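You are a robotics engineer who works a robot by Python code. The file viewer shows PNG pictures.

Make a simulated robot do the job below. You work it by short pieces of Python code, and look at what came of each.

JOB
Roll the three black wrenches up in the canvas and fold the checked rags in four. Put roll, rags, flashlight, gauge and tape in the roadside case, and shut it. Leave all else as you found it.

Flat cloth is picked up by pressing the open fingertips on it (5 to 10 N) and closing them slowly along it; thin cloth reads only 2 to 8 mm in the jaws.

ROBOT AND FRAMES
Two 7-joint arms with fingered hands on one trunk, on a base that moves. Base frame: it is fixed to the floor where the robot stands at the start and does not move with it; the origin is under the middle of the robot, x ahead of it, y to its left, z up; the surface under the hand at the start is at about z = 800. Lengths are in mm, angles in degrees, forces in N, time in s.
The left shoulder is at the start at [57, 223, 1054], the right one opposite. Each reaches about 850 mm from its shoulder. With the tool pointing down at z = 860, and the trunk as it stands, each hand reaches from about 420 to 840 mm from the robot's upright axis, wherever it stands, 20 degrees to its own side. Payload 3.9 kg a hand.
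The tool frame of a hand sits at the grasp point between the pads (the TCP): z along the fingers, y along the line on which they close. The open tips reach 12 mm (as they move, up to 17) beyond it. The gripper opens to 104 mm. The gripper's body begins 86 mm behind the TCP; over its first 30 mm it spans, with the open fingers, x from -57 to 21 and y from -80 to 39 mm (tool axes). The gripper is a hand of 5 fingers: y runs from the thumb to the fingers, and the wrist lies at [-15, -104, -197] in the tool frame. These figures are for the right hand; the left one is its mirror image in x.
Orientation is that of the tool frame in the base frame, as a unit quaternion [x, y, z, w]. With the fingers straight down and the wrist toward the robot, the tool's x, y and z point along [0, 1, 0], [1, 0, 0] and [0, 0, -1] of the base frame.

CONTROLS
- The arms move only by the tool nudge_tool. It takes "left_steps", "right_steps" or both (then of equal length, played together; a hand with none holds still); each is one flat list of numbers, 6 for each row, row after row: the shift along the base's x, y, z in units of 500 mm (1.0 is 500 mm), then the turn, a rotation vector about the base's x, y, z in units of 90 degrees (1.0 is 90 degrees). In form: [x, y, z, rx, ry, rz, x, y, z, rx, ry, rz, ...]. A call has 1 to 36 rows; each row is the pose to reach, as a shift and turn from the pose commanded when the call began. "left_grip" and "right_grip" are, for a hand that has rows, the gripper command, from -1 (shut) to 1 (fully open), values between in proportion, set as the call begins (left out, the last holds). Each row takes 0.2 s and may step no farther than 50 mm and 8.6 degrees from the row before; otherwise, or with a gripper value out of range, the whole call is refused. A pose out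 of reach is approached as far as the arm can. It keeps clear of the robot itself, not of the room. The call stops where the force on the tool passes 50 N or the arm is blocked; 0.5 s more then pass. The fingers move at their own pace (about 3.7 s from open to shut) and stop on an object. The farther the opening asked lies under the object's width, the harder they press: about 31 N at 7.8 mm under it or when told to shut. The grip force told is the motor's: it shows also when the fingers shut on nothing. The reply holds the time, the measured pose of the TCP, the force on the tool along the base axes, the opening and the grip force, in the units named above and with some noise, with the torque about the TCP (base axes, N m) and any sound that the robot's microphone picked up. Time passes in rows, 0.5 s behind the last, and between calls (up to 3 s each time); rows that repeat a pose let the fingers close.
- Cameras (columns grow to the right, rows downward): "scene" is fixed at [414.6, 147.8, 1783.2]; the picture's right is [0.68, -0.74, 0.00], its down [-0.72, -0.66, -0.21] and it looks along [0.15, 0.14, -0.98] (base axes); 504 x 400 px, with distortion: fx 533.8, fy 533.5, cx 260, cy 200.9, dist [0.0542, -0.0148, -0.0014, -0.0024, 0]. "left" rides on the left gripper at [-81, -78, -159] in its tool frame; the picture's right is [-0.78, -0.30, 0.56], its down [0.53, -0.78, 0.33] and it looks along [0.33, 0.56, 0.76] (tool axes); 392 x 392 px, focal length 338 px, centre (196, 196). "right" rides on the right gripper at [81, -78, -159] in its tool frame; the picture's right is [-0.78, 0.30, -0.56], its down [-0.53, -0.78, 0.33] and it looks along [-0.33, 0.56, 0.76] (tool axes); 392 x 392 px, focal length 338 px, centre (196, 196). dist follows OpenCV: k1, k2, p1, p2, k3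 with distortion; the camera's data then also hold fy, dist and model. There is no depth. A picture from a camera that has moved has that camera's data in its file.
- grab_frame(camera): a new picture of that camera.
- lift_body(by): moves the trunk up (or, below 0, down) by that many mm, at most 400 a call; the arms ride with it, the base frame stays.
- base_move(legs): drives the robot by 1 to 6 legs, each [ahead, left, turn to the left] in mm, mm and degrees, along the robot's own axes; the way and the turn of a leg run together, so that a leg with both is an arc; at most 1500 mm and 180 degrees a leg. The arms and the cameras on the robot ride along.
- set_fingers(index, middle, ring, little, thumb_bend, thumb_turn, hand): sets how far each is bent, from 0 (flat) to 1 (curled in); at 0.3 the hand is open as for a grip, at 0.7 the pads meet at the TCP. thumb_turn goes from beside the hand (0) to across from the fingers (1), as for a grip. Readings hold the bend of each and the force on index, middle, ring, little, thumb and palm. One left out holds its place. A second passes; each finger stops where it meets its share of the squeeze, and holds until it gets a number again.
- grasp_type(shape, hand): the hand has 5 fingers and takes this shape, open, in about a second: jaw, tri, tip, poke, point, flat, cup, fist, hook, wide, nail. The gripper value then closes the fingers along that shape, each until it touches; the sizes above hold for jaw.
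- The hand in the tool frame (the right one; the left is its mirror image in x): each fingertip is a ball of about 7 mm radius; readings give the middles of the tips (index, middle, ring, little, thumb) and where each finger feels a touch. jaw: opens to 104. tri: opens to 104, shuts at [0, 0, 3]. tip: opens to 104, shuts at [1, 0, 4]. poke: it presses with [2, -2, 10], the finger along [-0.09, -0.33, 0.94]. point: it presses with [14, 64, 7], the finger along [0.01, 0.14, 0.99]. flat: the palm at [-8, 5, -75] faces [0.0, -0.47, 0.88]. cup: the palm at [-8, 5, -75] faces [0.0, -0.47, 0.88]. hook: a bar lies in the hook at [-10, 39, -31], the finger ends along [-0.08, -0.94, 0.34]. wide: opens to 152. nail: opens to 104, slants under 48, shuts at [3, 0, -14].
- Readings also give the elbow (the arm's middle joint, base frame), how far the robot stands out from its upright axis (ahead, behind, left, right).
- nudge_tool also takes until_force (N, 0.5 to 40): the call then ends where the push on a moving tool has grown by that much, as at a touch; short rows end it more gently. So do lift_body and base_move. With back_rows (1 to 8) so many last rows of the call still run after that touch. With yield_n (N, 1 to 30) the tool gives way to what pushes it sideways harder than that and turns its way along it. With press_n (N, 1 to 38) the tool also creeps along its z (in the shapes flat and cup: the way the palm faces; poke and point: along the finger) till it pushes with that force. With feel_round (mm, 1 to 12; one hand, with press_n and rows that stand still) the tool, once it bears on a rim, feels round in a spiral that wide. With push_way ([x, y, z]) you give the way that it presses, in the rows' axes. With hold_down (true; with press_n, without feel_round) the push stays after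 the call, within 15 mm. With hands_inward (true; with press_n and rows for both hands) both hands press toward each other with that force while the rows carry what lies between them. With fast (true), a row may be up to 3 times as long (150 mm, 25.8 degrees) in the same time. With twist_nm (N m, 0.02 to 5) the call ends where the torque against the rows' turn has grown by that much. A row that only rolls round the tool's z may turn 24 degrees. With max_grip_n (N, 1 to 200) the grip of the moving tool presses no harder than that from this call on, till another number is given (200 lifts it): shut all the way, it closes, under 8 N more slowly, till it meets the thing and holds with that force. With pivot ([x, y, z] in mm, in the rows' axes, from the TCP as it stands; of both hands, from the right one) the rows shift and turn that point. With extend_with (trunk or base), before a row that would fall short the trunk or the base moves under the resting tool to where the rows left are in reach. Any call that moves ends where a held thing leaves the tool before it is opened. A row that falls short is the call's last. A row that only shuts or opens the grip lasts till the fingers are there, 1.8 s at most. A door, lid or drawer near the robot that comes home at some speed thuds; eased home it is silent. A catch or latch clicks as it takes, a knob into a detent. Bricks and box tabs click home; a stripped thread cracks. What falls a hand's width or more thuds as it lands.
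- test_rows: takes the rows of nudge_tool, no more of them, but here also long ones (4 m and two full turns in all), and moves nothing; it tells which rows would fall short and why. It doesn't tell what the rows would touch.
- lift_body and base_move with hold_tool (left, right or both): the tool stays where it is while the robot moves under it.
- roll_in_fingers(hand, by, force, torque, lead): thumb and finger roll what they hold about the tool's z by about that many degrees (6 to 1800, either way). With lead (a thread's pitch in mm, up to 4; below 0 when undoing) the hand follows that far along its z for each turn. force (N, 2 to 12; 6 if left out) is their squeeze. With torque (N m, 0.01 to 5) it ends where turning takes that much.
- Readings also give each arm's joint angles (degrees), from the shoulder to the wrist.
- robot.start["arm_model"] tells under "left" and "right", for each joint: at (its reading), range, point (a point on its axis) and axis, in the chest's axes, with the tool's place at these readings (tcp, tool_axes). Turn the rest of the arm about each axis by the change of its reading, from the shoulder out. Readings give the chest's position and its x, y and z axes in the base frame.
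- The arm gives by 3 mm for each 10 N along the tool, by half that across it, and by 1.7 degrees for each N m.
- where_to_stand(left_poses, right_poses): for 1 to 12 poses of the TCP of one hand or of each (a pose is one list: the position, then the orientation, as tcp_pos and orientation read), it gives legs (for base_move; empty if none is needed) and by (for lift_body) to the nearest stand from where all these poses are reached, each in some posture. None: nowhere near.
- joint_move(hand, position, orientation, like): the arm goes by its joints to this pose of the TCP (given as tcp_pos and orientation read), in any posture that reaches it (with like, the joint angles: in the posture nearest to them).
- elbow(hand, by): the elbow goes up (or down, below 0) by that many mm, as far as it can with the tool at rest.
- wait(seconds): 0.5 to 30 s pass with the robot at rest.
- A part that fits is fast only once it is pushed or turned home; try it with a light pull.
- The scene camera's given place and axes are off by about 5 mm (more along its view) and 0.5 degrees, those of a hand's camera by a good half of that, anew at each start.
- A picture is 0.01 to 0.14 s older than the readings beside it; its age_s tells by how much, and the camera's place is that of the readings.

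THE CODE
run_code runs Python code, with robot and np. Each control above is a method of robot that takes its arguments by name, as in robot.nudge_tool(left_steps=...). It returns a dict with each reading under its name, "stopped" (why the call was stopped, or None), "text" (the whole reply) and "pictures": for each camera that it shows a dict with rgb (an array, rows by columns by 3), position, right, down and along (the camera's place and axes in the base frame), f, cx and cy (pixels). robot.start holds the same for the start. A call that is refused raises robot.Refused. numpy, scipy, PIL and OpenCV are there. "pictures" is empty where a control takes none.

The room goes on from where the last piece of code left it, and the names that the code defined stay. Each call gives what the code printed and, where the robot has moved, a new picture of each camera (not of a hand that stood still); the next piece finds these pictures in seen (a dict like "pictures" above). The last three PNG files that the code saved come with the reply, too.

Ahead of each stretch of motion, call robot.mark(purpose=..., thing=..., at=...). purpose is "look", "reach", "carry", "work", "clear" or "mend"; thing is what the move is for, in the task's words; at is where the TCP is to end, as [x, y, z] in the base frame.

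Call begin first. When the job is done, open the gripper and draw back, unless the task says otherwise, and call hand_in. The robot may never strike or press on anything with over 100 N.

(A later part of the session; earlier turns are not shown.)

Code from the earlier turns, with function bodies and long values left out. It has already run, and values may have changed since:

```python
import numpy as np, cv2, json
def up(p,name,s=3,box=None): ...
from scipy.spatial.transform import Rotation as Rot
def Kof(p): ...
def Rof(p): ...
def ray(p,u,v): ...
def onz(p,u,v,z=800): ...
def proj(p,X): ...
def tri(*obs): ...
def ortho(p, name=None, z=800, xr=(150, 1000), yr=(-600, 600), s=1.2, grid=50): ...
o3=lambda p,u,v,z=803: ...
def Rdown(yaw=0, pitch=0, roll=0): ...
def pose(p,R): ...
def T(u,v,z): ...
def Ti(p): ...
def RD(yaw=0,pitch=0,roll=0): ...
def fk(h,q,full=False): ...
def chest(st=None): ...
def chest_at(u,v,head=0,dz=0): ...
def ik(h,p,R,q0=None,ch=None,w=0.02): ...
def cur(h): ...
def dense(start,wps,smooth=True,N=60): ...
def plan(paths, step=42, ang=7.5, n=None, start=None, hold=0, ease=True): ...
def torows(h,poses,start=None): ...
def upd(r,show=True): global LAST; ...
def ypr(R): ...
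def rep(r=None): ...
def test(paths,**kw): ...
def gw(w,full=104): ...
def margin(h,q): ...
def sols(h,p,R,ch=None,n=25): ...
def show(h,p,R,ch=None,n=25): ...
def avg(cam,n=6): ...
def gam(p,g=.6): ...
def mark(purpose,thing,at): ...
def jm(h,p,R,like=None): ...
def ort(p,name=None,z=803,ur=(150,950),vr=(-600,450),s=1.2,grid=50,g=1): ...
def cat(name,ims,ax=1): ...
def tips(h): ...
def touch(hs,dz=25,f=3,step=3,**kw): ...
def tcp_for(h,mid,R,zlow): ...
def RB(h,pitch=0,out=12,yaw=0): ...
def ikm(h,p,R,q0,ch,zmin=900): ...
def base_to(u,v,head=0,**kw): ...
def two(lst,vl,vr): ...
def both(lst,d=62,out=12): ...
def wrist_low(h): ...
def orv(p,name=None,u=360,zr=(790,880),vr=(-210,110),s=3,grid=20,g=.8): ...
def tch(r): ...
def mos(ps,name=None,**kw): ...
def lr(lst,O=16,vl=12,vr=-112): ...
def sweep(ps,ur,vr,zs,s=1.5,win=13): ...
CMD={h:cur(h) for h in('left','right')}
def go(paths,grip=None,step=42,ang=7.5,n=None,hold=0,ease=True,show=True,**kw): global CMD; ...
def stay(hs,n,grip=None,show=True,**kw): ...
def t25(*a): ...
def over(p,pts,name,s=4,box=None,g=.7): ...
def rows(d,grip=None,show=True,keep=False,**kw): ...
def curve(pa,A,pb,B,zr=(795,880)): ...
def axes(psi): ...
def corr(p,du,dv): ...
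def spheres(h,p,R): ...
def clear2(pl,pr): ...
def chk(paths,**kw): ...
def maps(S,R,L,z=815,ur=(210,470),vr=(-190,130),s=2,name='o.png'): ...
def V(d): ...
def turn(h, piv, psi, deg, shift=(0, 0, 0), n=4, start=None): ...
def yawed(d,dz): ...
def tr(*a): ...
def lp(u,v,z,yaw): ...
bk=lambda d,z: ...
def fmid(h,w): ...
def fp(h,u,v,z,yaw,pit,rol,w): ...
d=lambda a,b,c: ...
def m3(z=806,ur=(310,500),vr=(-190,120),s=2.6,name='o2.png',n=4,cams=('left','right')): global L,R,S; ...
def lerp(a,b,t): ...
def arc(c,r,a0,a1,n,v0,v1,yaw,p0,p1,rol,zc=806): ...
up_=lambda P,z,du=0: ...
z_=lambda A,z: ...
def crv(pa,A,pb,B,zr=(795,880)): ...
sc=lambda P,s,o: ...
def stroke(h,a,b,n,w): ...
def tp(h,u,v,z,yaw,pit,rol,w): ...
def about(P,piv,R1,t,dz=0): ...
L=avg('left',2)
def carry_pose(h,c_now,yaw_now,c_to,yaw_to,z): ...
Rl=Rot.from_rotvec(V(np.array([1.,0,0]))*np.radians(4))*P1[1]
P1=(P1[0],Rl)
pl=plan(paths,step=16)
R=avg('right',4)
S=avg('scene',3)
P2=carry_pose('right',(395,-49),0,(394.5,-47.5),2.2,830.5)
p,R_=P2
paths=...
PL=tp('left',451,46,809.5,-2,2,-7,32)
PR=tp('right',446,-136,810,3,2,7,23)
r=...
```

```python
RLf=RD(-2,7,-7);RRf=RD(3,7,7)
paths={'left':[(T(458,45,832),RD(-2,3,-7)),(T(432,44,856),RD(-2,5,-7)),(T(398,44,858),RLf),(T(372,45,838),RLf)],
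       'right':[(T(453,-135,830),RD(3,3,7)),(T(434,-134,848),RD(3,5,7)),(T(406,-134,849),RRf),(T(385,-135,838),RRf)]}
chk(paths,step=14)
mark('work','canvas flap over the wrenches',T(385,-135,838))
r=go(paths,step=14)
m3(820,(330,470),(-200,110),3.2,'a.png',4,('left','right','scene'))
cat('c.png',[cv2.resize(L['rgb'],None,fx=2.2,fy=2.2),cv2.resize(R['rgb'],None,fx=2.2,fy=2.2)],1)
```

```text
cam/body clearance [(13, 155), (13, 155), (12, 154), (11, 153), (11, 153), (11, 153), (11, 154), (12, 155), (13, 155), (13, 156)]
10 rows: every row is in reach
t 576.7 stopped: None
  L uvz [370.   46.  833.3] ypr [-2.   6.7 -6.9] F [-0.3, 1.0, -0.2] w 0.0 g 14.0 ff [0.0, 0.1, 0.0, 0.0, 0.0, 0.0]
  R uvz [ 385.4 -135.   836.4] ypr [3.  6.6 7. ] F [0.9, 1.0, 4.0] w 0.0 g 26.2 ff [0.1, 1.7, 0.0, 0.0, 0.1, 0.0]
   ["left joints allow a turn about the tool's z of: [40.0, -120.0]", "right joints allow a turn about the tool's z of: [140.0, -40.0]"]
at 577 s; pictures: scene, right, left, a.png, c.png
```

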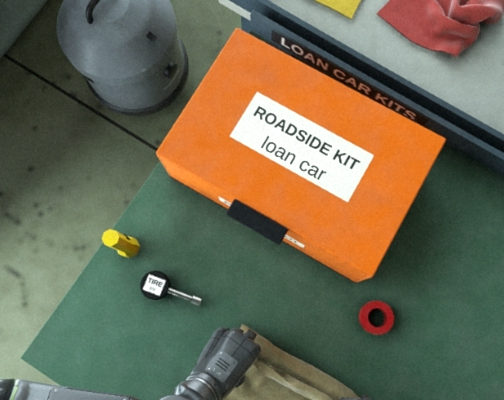

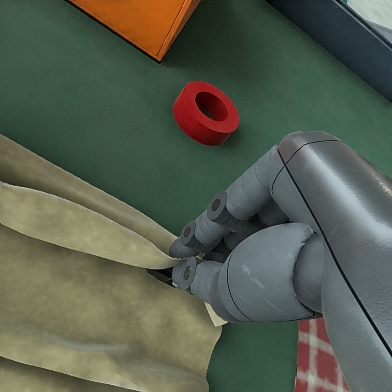

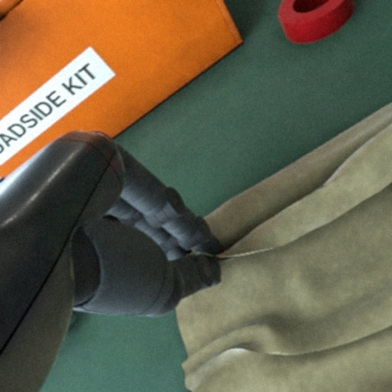

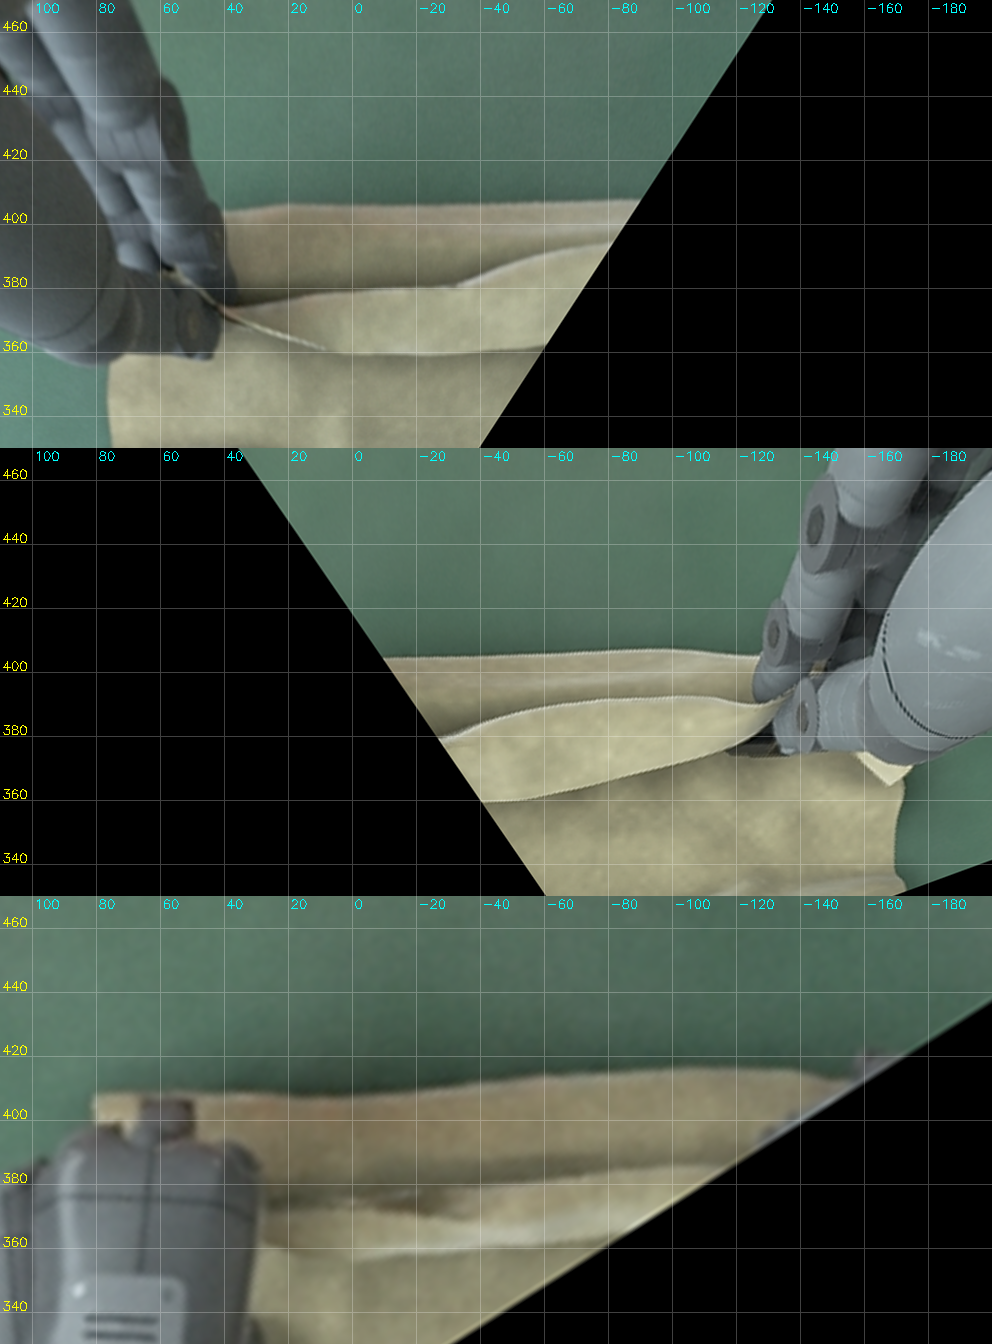

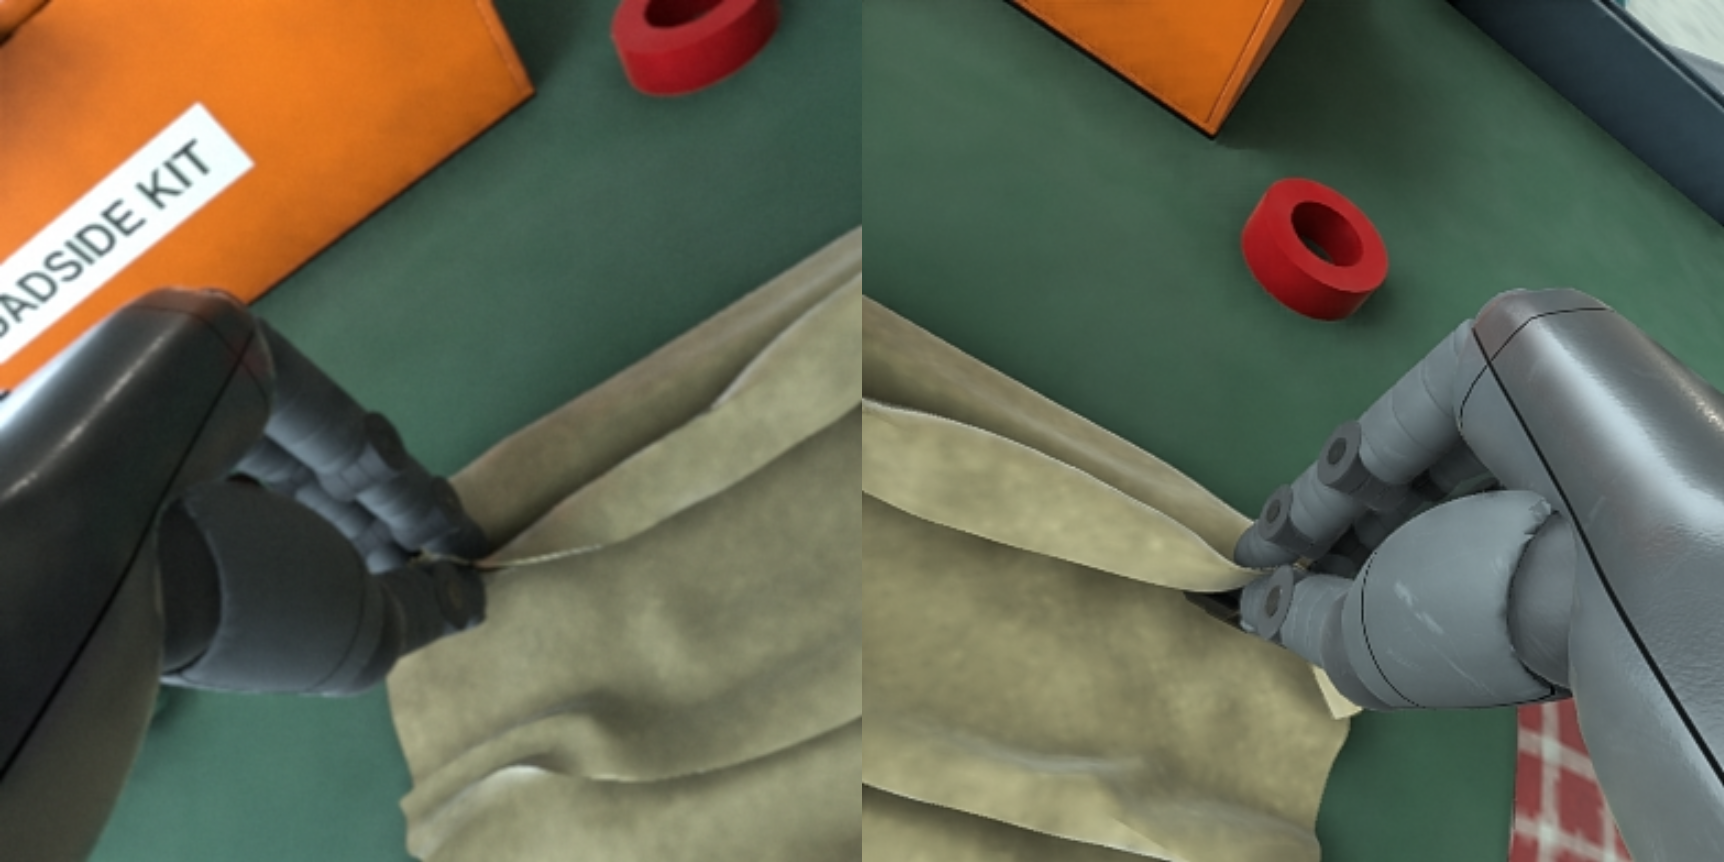

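```python
for h in('left','right'): CMD[h]=cur(h)
pl,Rl=CMD['left'];pr,Rr=CMD['right']
mark('work','canvas flap over the wrenches',pr+d(-45,0,-8))
r=rows({'left':[(pl+d(-a,0,z),Rl) for a,z in ((0,0),(2,0),(7,0),(13,-1),(21,-4),(29,-8),(37,-10),(44,-6),(50,6))],
        'right':[(pr+d(-a,0,z),Rr) for a,z in ((0,2),(2,3),(7,3),(13,3),(22,2),(32,-2),(41,-8),(49,-8),(56,4))]},grip={'left':gw(24),'right':gw(24)},keep=True)
PL=tp('left',262,56,858,-2,0,-6,34);PR=tp('right',268,-148,858,2,0,6,34)
mark('reach','near corners of the canvas',PR[0])
paths={'left':[(T(305,50,858),RD(-2,3,-7)),PL],'right':[(T(312,-142,858),RD(2,3,7)),PR]}
chk(paths)
r=go(paths,grip={'left':gw(34),'right':gw(34)},step=20)
m3(805,(220,450),(-210,120),2.8,'a.png',4,('left','right'))
cat('c.png',[cv2.resize(L['rgb'],None,fx=2.2,fy=2.2),cv2.resize(R['rgb'],None,fx=2.2,fy=2.2)],1)
ort(corr(S,5,-8),'b.png',z=815,ur=(280,450),vr=(-210,120),s=3,g=.7,grid=20);
```

```text
t 579.5 stopped: None
  L uvz [319.8  45.1 839.4] ypr [-2.   6.7 -6.9] F [-0.8, 1.0, -0.2] w 23.5 g 0.0 ff [0.0, 0.1, 0.0, 0.0, 0.0, 0.1]
  R uvz [ 328.3 -134.7  838.6] ypr [2.9 6.5 7. ] F [0.4, -0.3, 0.1] w 21.8 g 0.0 ff [0.1, 0.0, 0.0, 0.1, 0.0, 0.0]
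   ["left joints allow a turn about the tool's z of: [40.0, -100.0]", "right joints allow a turn about the tool's z of: [110.0, -40.0]"]
cam/body clearance [(21, 165), (29, 175)]
2 rows: every row is in reach
t 581.1 stopped: None
  L uvz [287.5  55.6 860.7] ypr [-1.6  0.1 -5.9] F [-0.8, 1.2, -0.1] w 33.0 g 0.0 ff [0.0, 0.0, 0.0, 0.1, 0.1, 0.0]
  R uvz [ 292.9 -147.8  860.7] ypr [1.8 0.1 5.9] F [0.1, 0.0, 0.1] w 34.4 g 0.0 ff [0.0, 0.0, 0.0, 0.1, 0.0, 0.0]
   ["left joints allow a turn about the tool's z of: [220.0, -110.0]", "right joints allow a turn about the tool's z of: [110.0, -220.0]"]
at 581 s; pictures: scene, right, left, a.png, c.png, b.png
```

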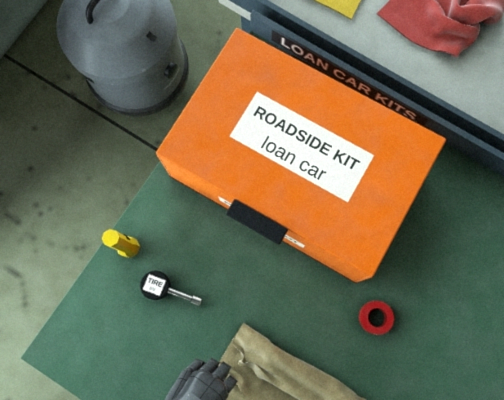

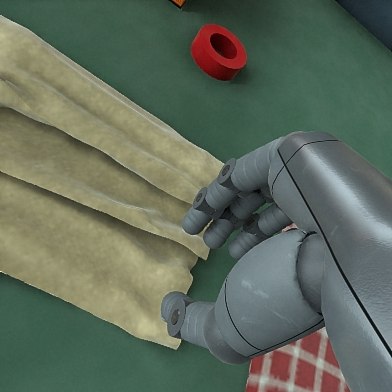

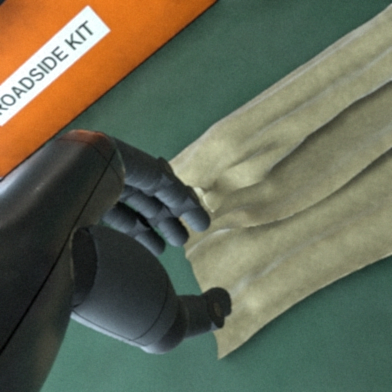

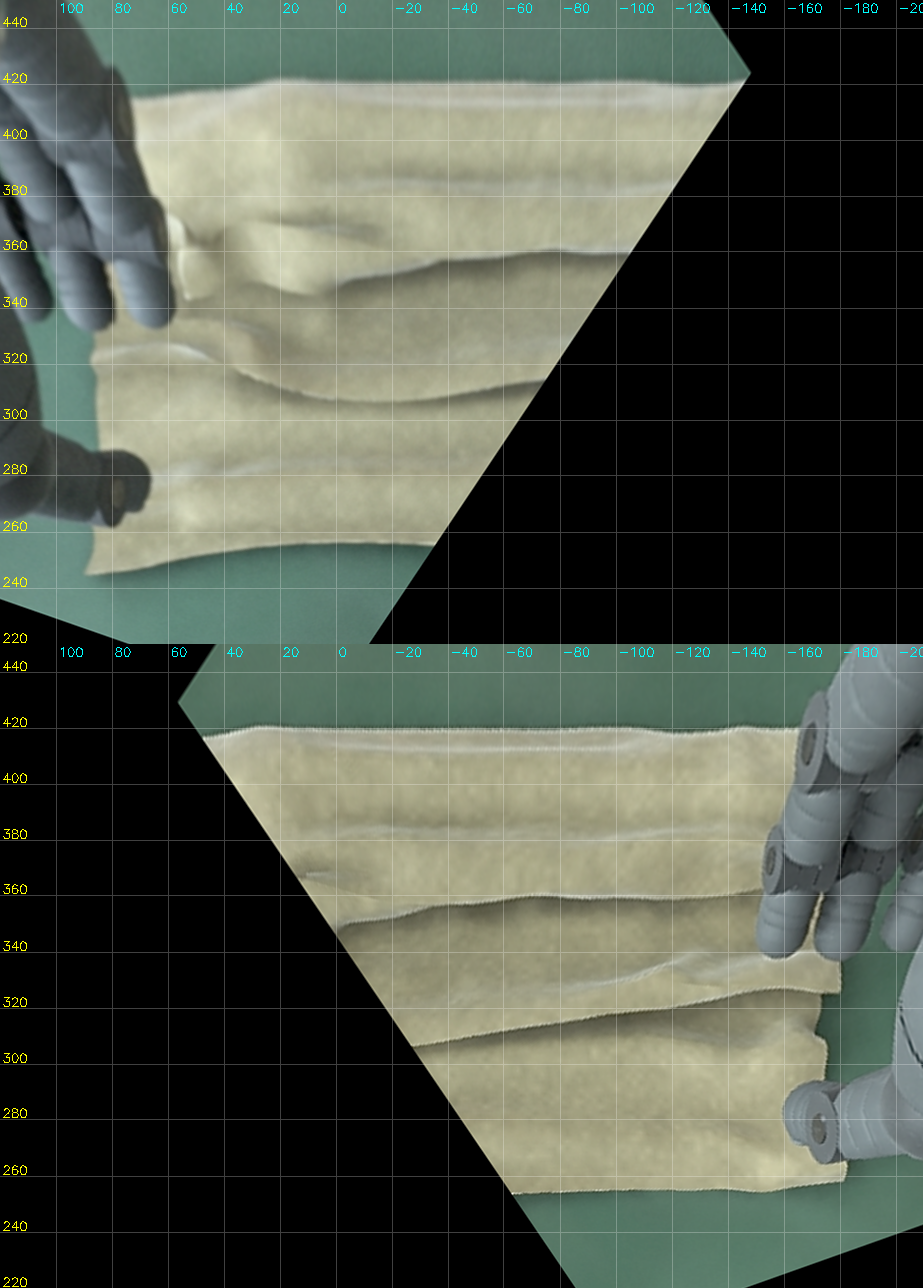

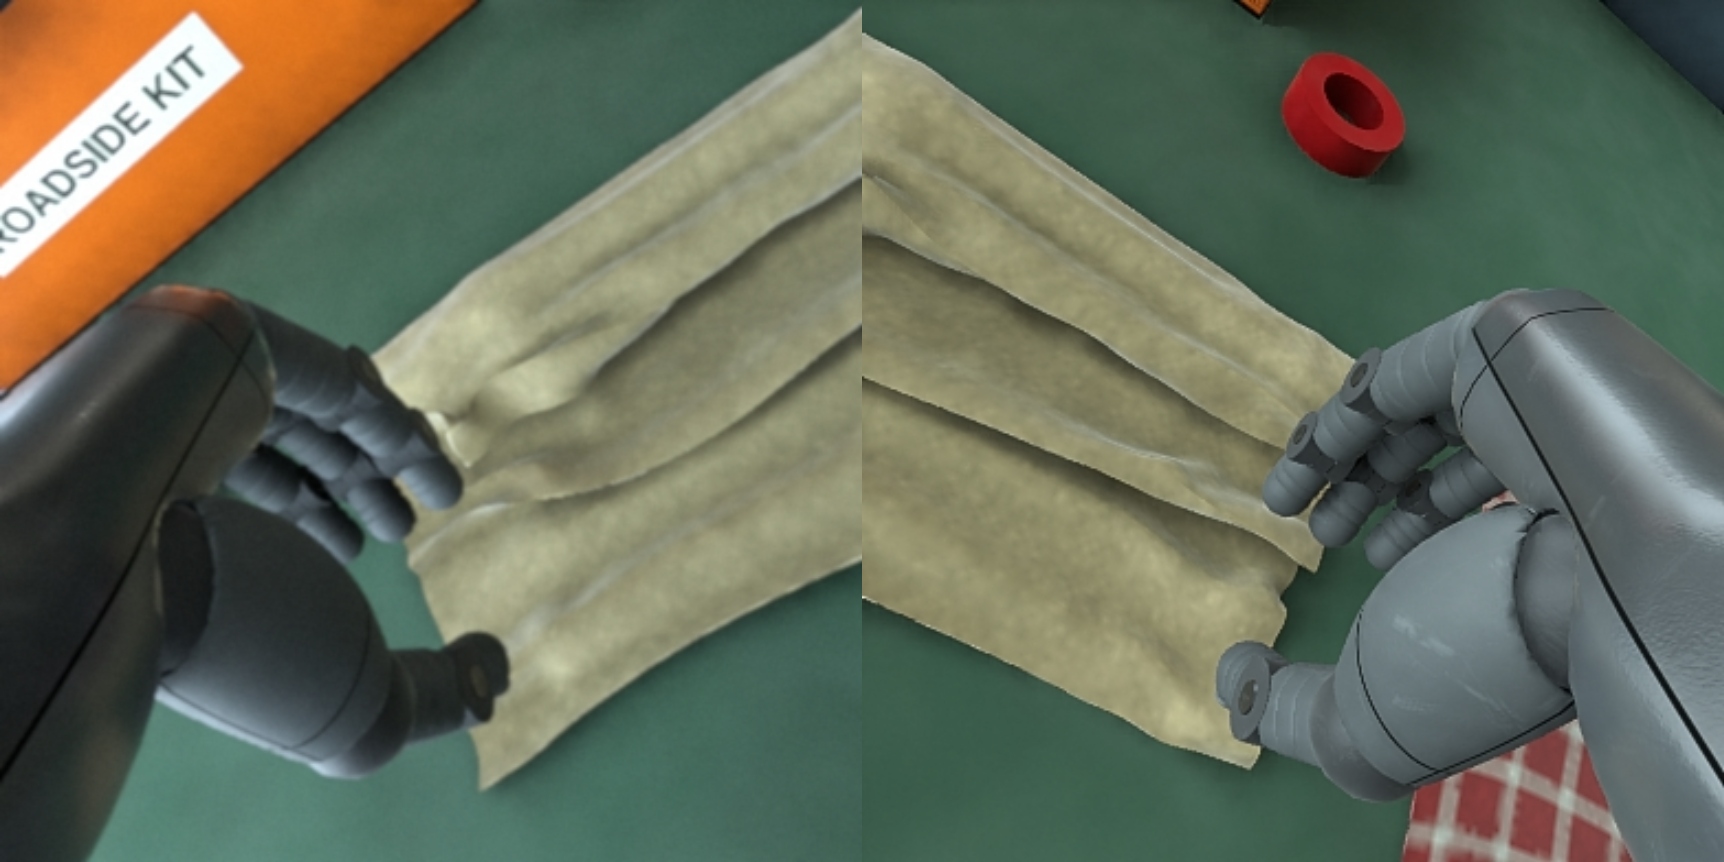

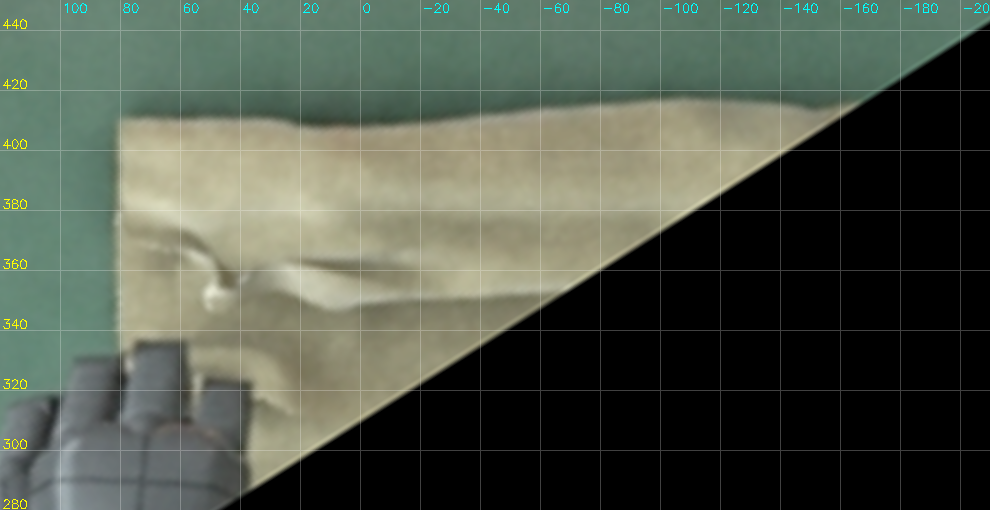

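```python
PL=tp('left',254,60,809.5,-2,1,-5,33);PR=tp('right',260,-148,809.5,2,1,5,34)
mark('reach','near corners of the canvas',PR[0])
paths={'left':[PL],'right':[PR]}
chk(paths)
r=go(paths,step=20)
r=stay(['left','right'],2,None,press_n=7,show=False)
print(tips('left').round(1));print(tips('right').round(1))
mark('work','near corners of the canvas',PR[0])
r=stay(['left','right'],8,-1,press_n=7,max_grip_n=200)
tch(r)
m3(805,(220,450),(-210,120),2.8,'a.png',4,('left','right'))
cat('c.png',[cv2.resize(L['rgb'],None,fx=2.2,fy=2.2),cv2.resize(R['rgb'],None,fx=2.2,fy=2.2)],1)
```

```text
cam/body clearance [(27, 176), (27, 176)]
2 rows: every row is in reach
t 582.2 stopped: None
  L uvz [278.4  59.6 813. ] ypr [-2.1  1.  -5.2] F [-0.5, 0.6, 2.4] w 33.2 g 0.0 ff [0.0, 0.1, 0.0, 0.0, 0.0, 0.0]
  R uvz [ 285.  -146.9  812.8] ypr [2.  0.9 4.9] F [0.0, 0.0, 1.7] w 34.4 g 0.1 ff [0.0, 0.0, 0.0, 0.0, 0.0, 0.1]
   ["left joints allow a turn about the tool's z of: [40.0, -100.0]", "right joints allow a turn about the tool's z of: [100.0, -50.0]"]
[[302.   52.  809.6]
 [302.8  67.7 808.7]
 [303.1  84.  809.7]
 [306.1 101.7 821. ]
 [252.8  61.1 809.1]]
[[ 308.3 -139.3  810.2]
 [ 309.3 -156.1  808.4]
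 [ 309.4 -173.3  810.5]
 [ 313.1 -189.6  821.7]
 [ 259.8 -146.9  809. ]]
t 586.9 stopped: None
  L uvz [278.4  57.7 812.4] ypr [-2.3  0.9 -5.1] F [-0.9, -0.3, 6.3] w 0.0 g 31.7 ff [0.0, 0.0, 0.1, 0.0, 0.0, 0.0]
  R uvz [ 284.8 -146.4  812.8] ypr [2.1 1.2 4.9] F [-0.9, -0.1, 6.2] w 0.0 g 31.1 ff [0.1, 0.2, 0.0, 0.0, 0.0, 0.0]
   ["left joints allow a turn about the tool's z of: [40.0, -100.0]", "right joints allow a turn about the tool's z of: [100.0, -50.0]"]
[]
at 587 s; pictures: scene, right, left, a.png, c.png
```

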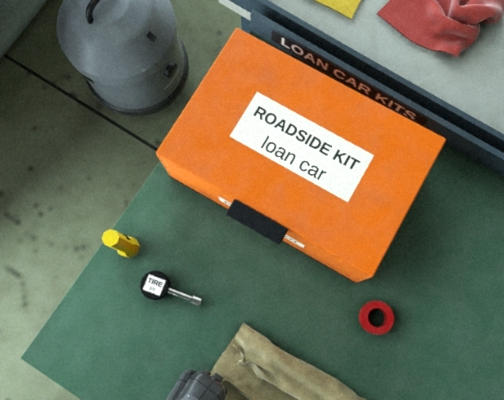

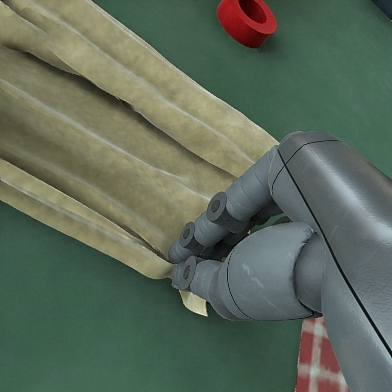

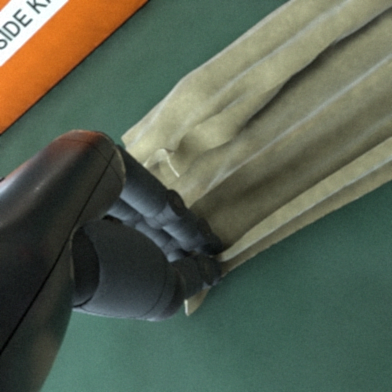

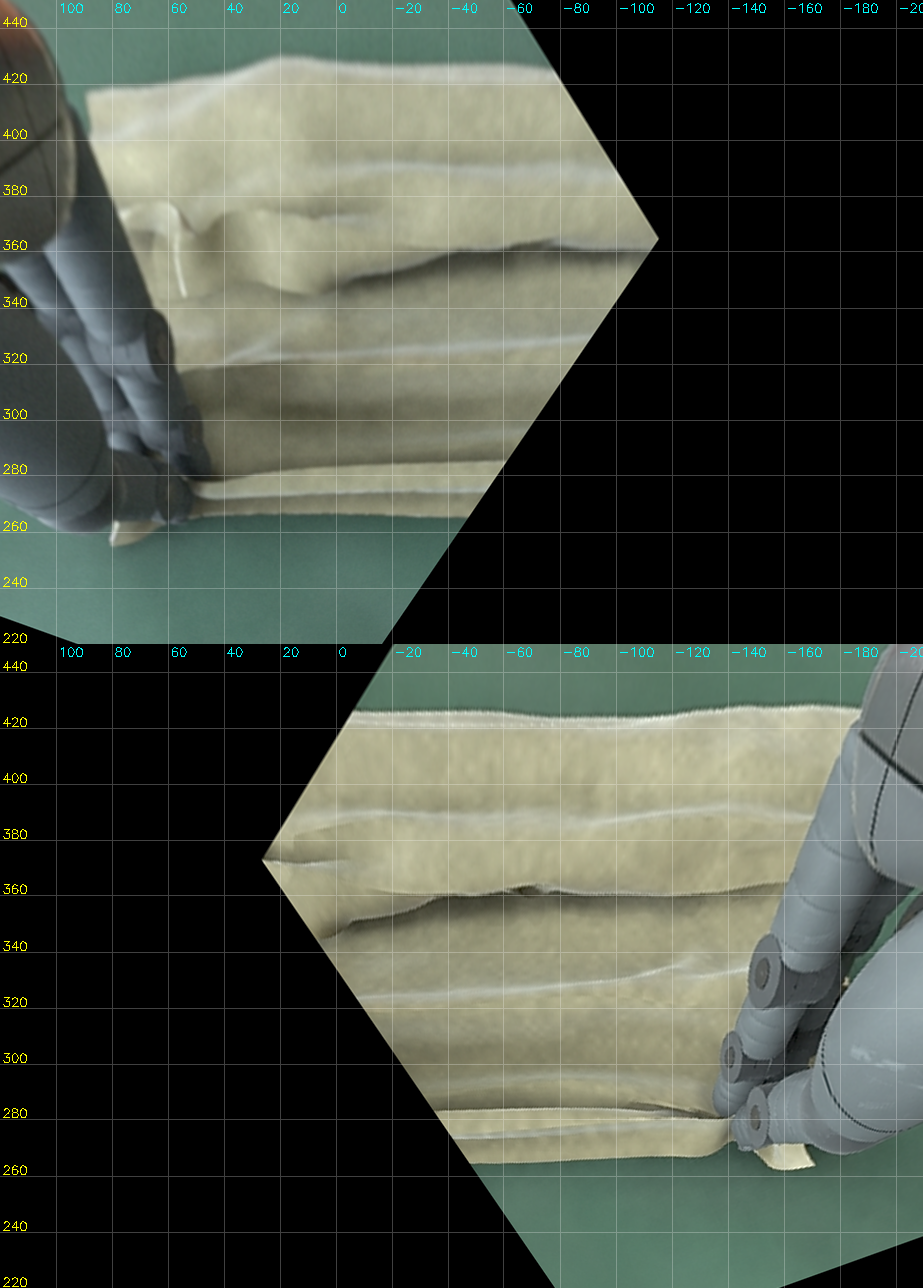

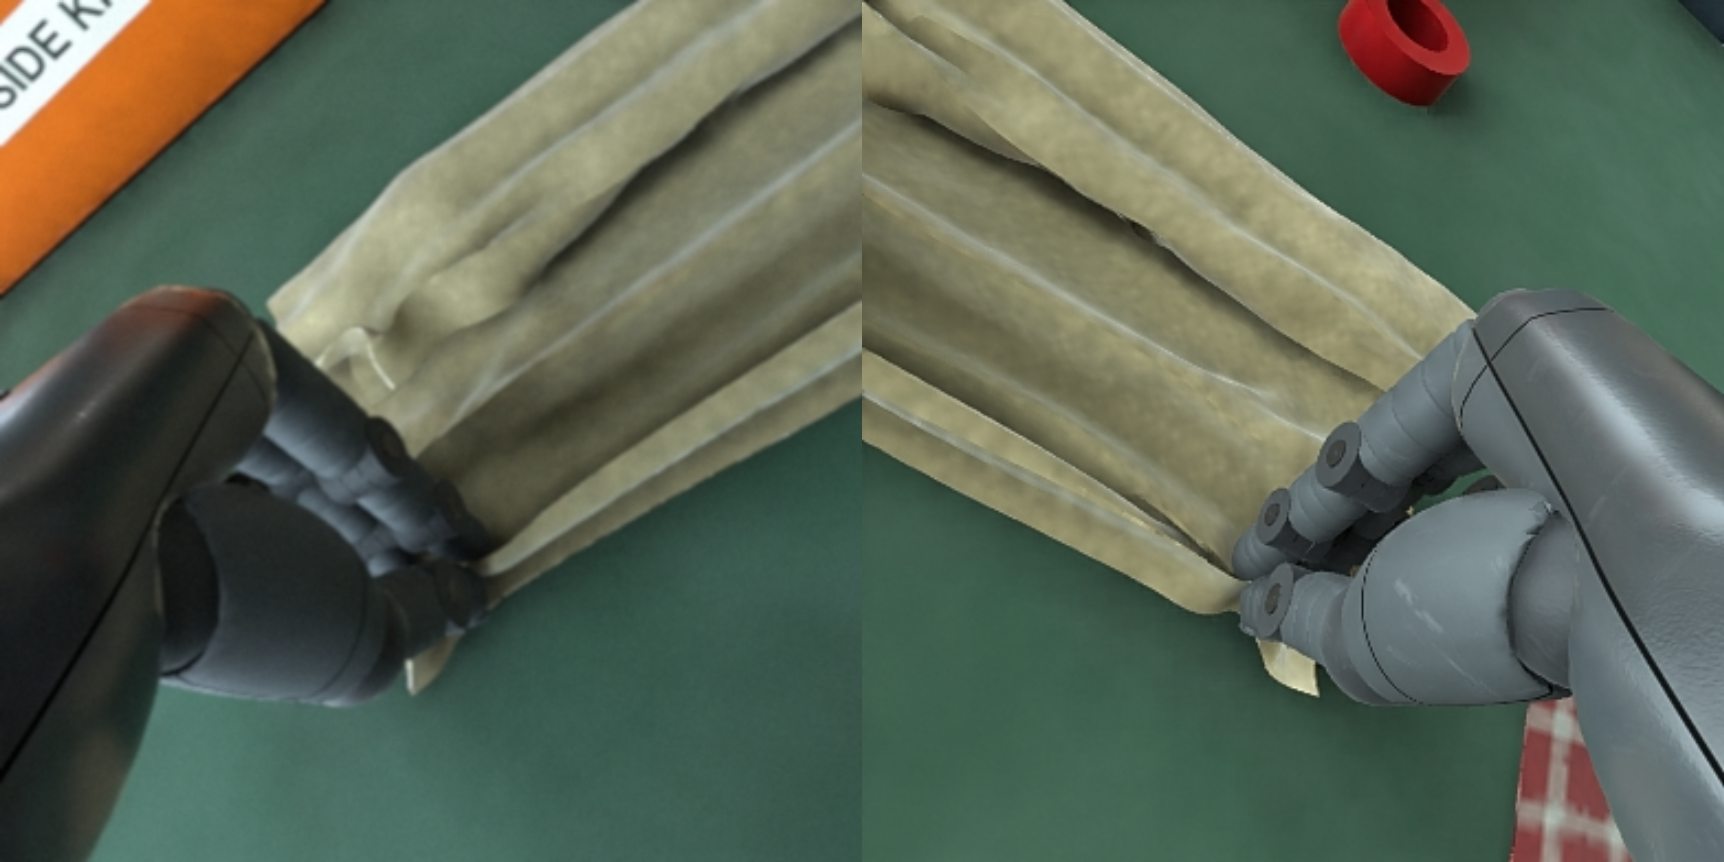

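```python
Lp=arc(370,(96,98),8,92,9,56,54,-2,1,-6,-6,zc=808)
Rp=arc(380,(98,98),8,92,9,-145,-142,2,1,-6,6,zc=808)
paths={'left':[(T(276,57,818),RD(-2,1,-5.3))]+[(T(2*370-Ti(p)[0],*Ti(p)[1:]),R_) for p,R_ in Lp[1:]],'right':[(T(283,-146,818),RD(2,1,5.3))]+[(T(2*380-Ti(p)[0],*Ti(p)[1:]),R_) for p,R_ in Rp[1:]]}
print([Ti(p).round(0).tolist() for p,_ in paths['left']])
chk(paths,step=20)
mark('work','long end of the canvas over the wrenches',paths['right'][-1][0])
for h in('left','right'): CMD[h]=cur(h)
r=go(paths,step=20,hold=2)
R=avg('right',4);L=avg('left',4);S=avg('scene',4)
cat('c.png',[cv2.resize(L['rgb'],None,fx=2.2,fy=2.2),cv2.resize(R['rgb'],None,fx=2.2,fy=2.2)],1)
ort(corr(S,5,-8),'b.png',z=815,ur=(280,450),vr=(-210,120),s=3,g=.7,grid=20);
```

```text
[[276.0, 57.0, 818.0], [284.0, 56.0, 851.0], [292.0, 55.0, 865.0], [302.0, 55.0, 877.0], [314.0, 55.0, 887.0], [327.0, 55.0, 895.0], [342.0, 54.0, 901.0], [358.0, 54.0, 905.0], [373.0, 54.0, 906.0]]
cam/body clearance [(25, 173), (26, 173), (26, 172), (25, 171), (25, 171), (24, 170), (24, 169), (23, 168), (23, 168)]
9 rows: every row is in reach
t 589.3 stopped: None
  L uvz [373.4  55.1 902.7] ypr [-2.  -5.7 -5.8] F [-0.7, 0.9, 0.0] w 0.0 g 31.2 ff [0.0, 0.0, 0.0, 0.0, 0.1, 0.0]
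  R uvz [ 383.8 -142.2  902.4] ypr [ 1.9 -5.9  6.3] F [-0.2, -0.1, 0.1] w 0.0 g 31.1 ff [0.0, 0.0, 0.1, 0.1, 0.0, 0.0]
   ["left joints allow a turn about the tool's z of: [130.0, -120.0]", "right joints allow a turn about the tool's z of: [110.0, -120.0]"]
at 589 s; pictures: scene, right, left, c.png, b.png
```

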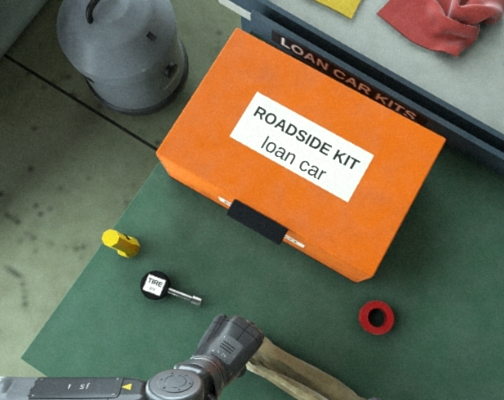

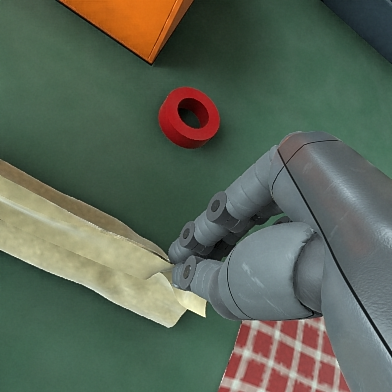

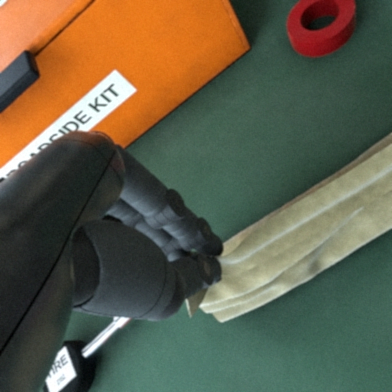

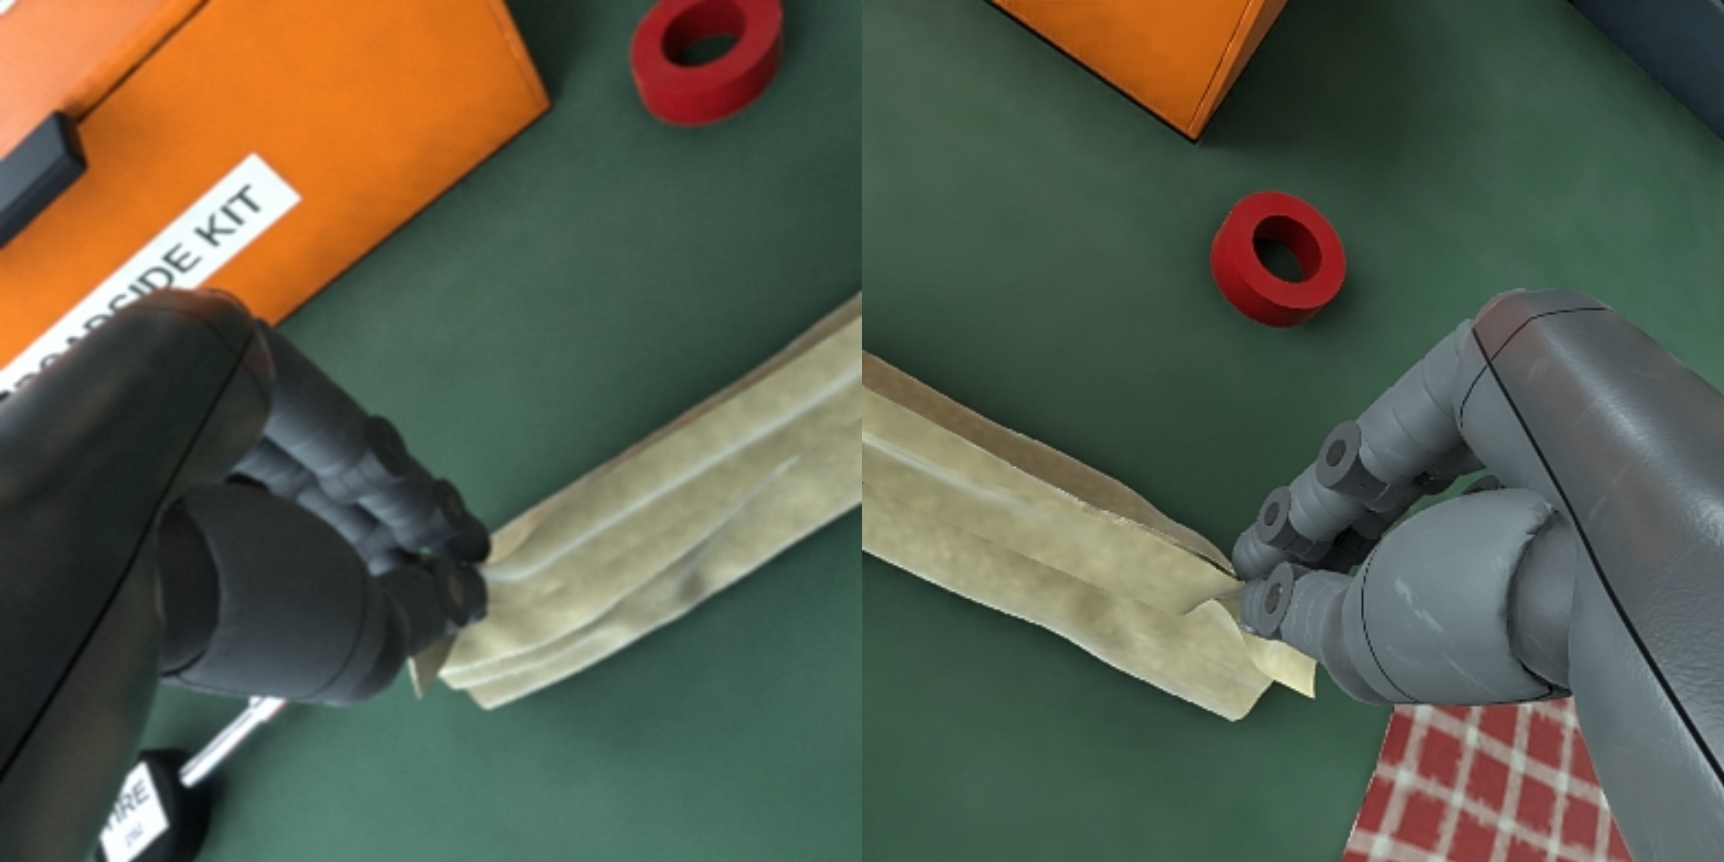

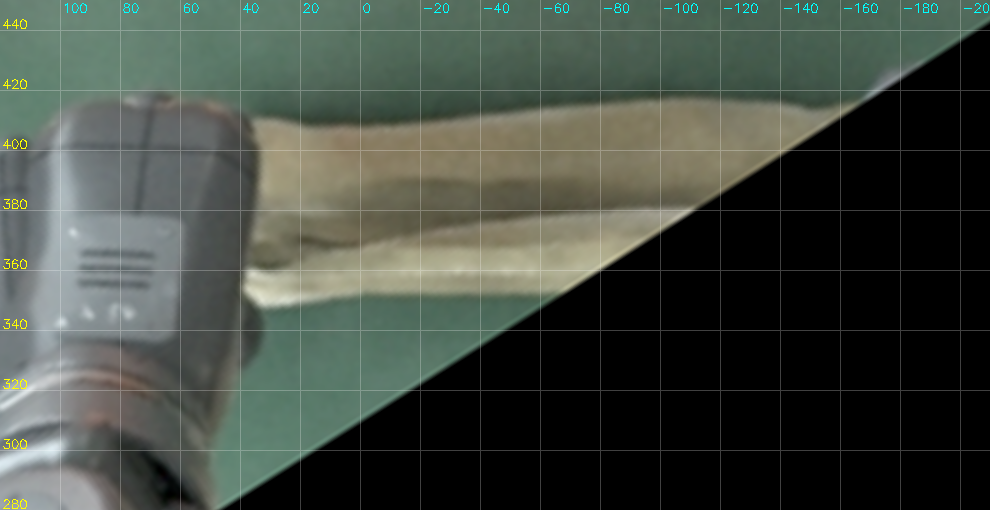

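```python
cat('a.png',[ort(L,None,z=806,ur=(320,440),vr=(-210,120),s=3,g=.75,grid=10),ort(R,None,z=806,ur=(320,440),vr=(-210,120),s=3,g=.75,grid=10)],0)
print(Ti(L['position']),Ti(R['position']))
```

```text
[ 308.6   -6.7 1076.1] [ 321.4  -82.7 1076.4]
at 589 s; pictures: a.png
```

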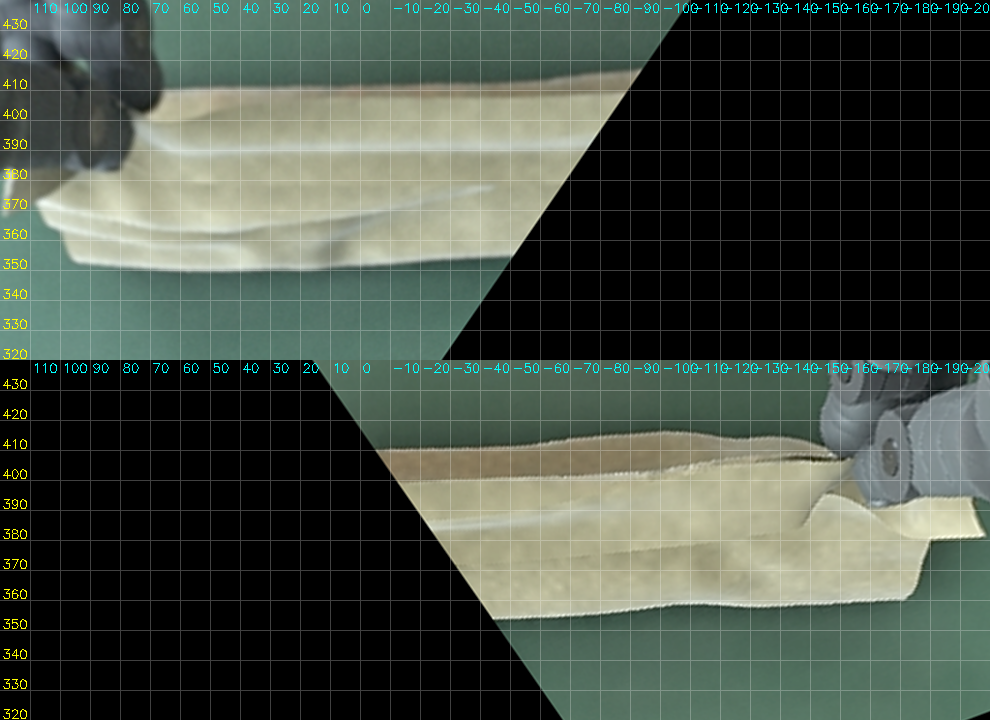

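```python
def arcp(c,pts,v,yaw,rol):
    return [(T(c+r_*np.cos(np.radians(a)),v,826+r_*np.sin(np.radians(a))),RD(yaw,p_,rol)) for a,r_,p_ in pts]
pts=[(86,88,-6),(74,93,-7),(55,92,-7),(35,91,-6),(15,89,-4),(-6,87,-2)]
paths={'left':arcp(382,pts,54,-2,-6),'right':arcp(391,[(a,r_+2,p_) for a,r_,p_ in pts],-143,2,6)}
chk(paths,step=18)
mark('work','long end of the canvas over the wrenches',paths['right'][-1][0])
r=go(paths,step=18,hold=2)
m3(812,(340,530),(-210,120),2.8,'a.png',4,('left','right','scene'))
cat('c.png',[cv2.resize(L['rgb'],None,fx=2.2,fy=2.2),cv2.resize(R['rgb'],None,fx=2.2,fy=2.2)],1)
```

```text
cam/body clearance [(24, 169), (24, 169), (24, 169), (24, 169), (24, 169), (24, 169), (24, 169), (24, 169), (24, 169), (24, 169), (24, 169)]
11 rows: every row is in reach
t 592.3 stopped: None
  L uvz [468.3  54.1 816.6] ypr [-1.9 -2.3 -6.1] F [-0.7, 0.9, 0.5] w 0.0 g 30.8 ff [0.0, 0.0, 0.0, 0.1, 0.0, 0.0]
  R uvz [ 479.3 -143.   817. ] ypr [ 2.3 -2.2  6. ] F [-0.8, 0.0, 1.4] w 0.0 g 30.7 ff [0.0, 0.0, 0.1, 0.0, 0.0, 0.0]
   ["left joints allow a turn about the tool's z of: [70.0, -80.0]", "right joints allow a turn about the tool's z of: [70.0, -70.0]"]
at 592 s; pictures: scene, right, left, a.png, c.png
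```

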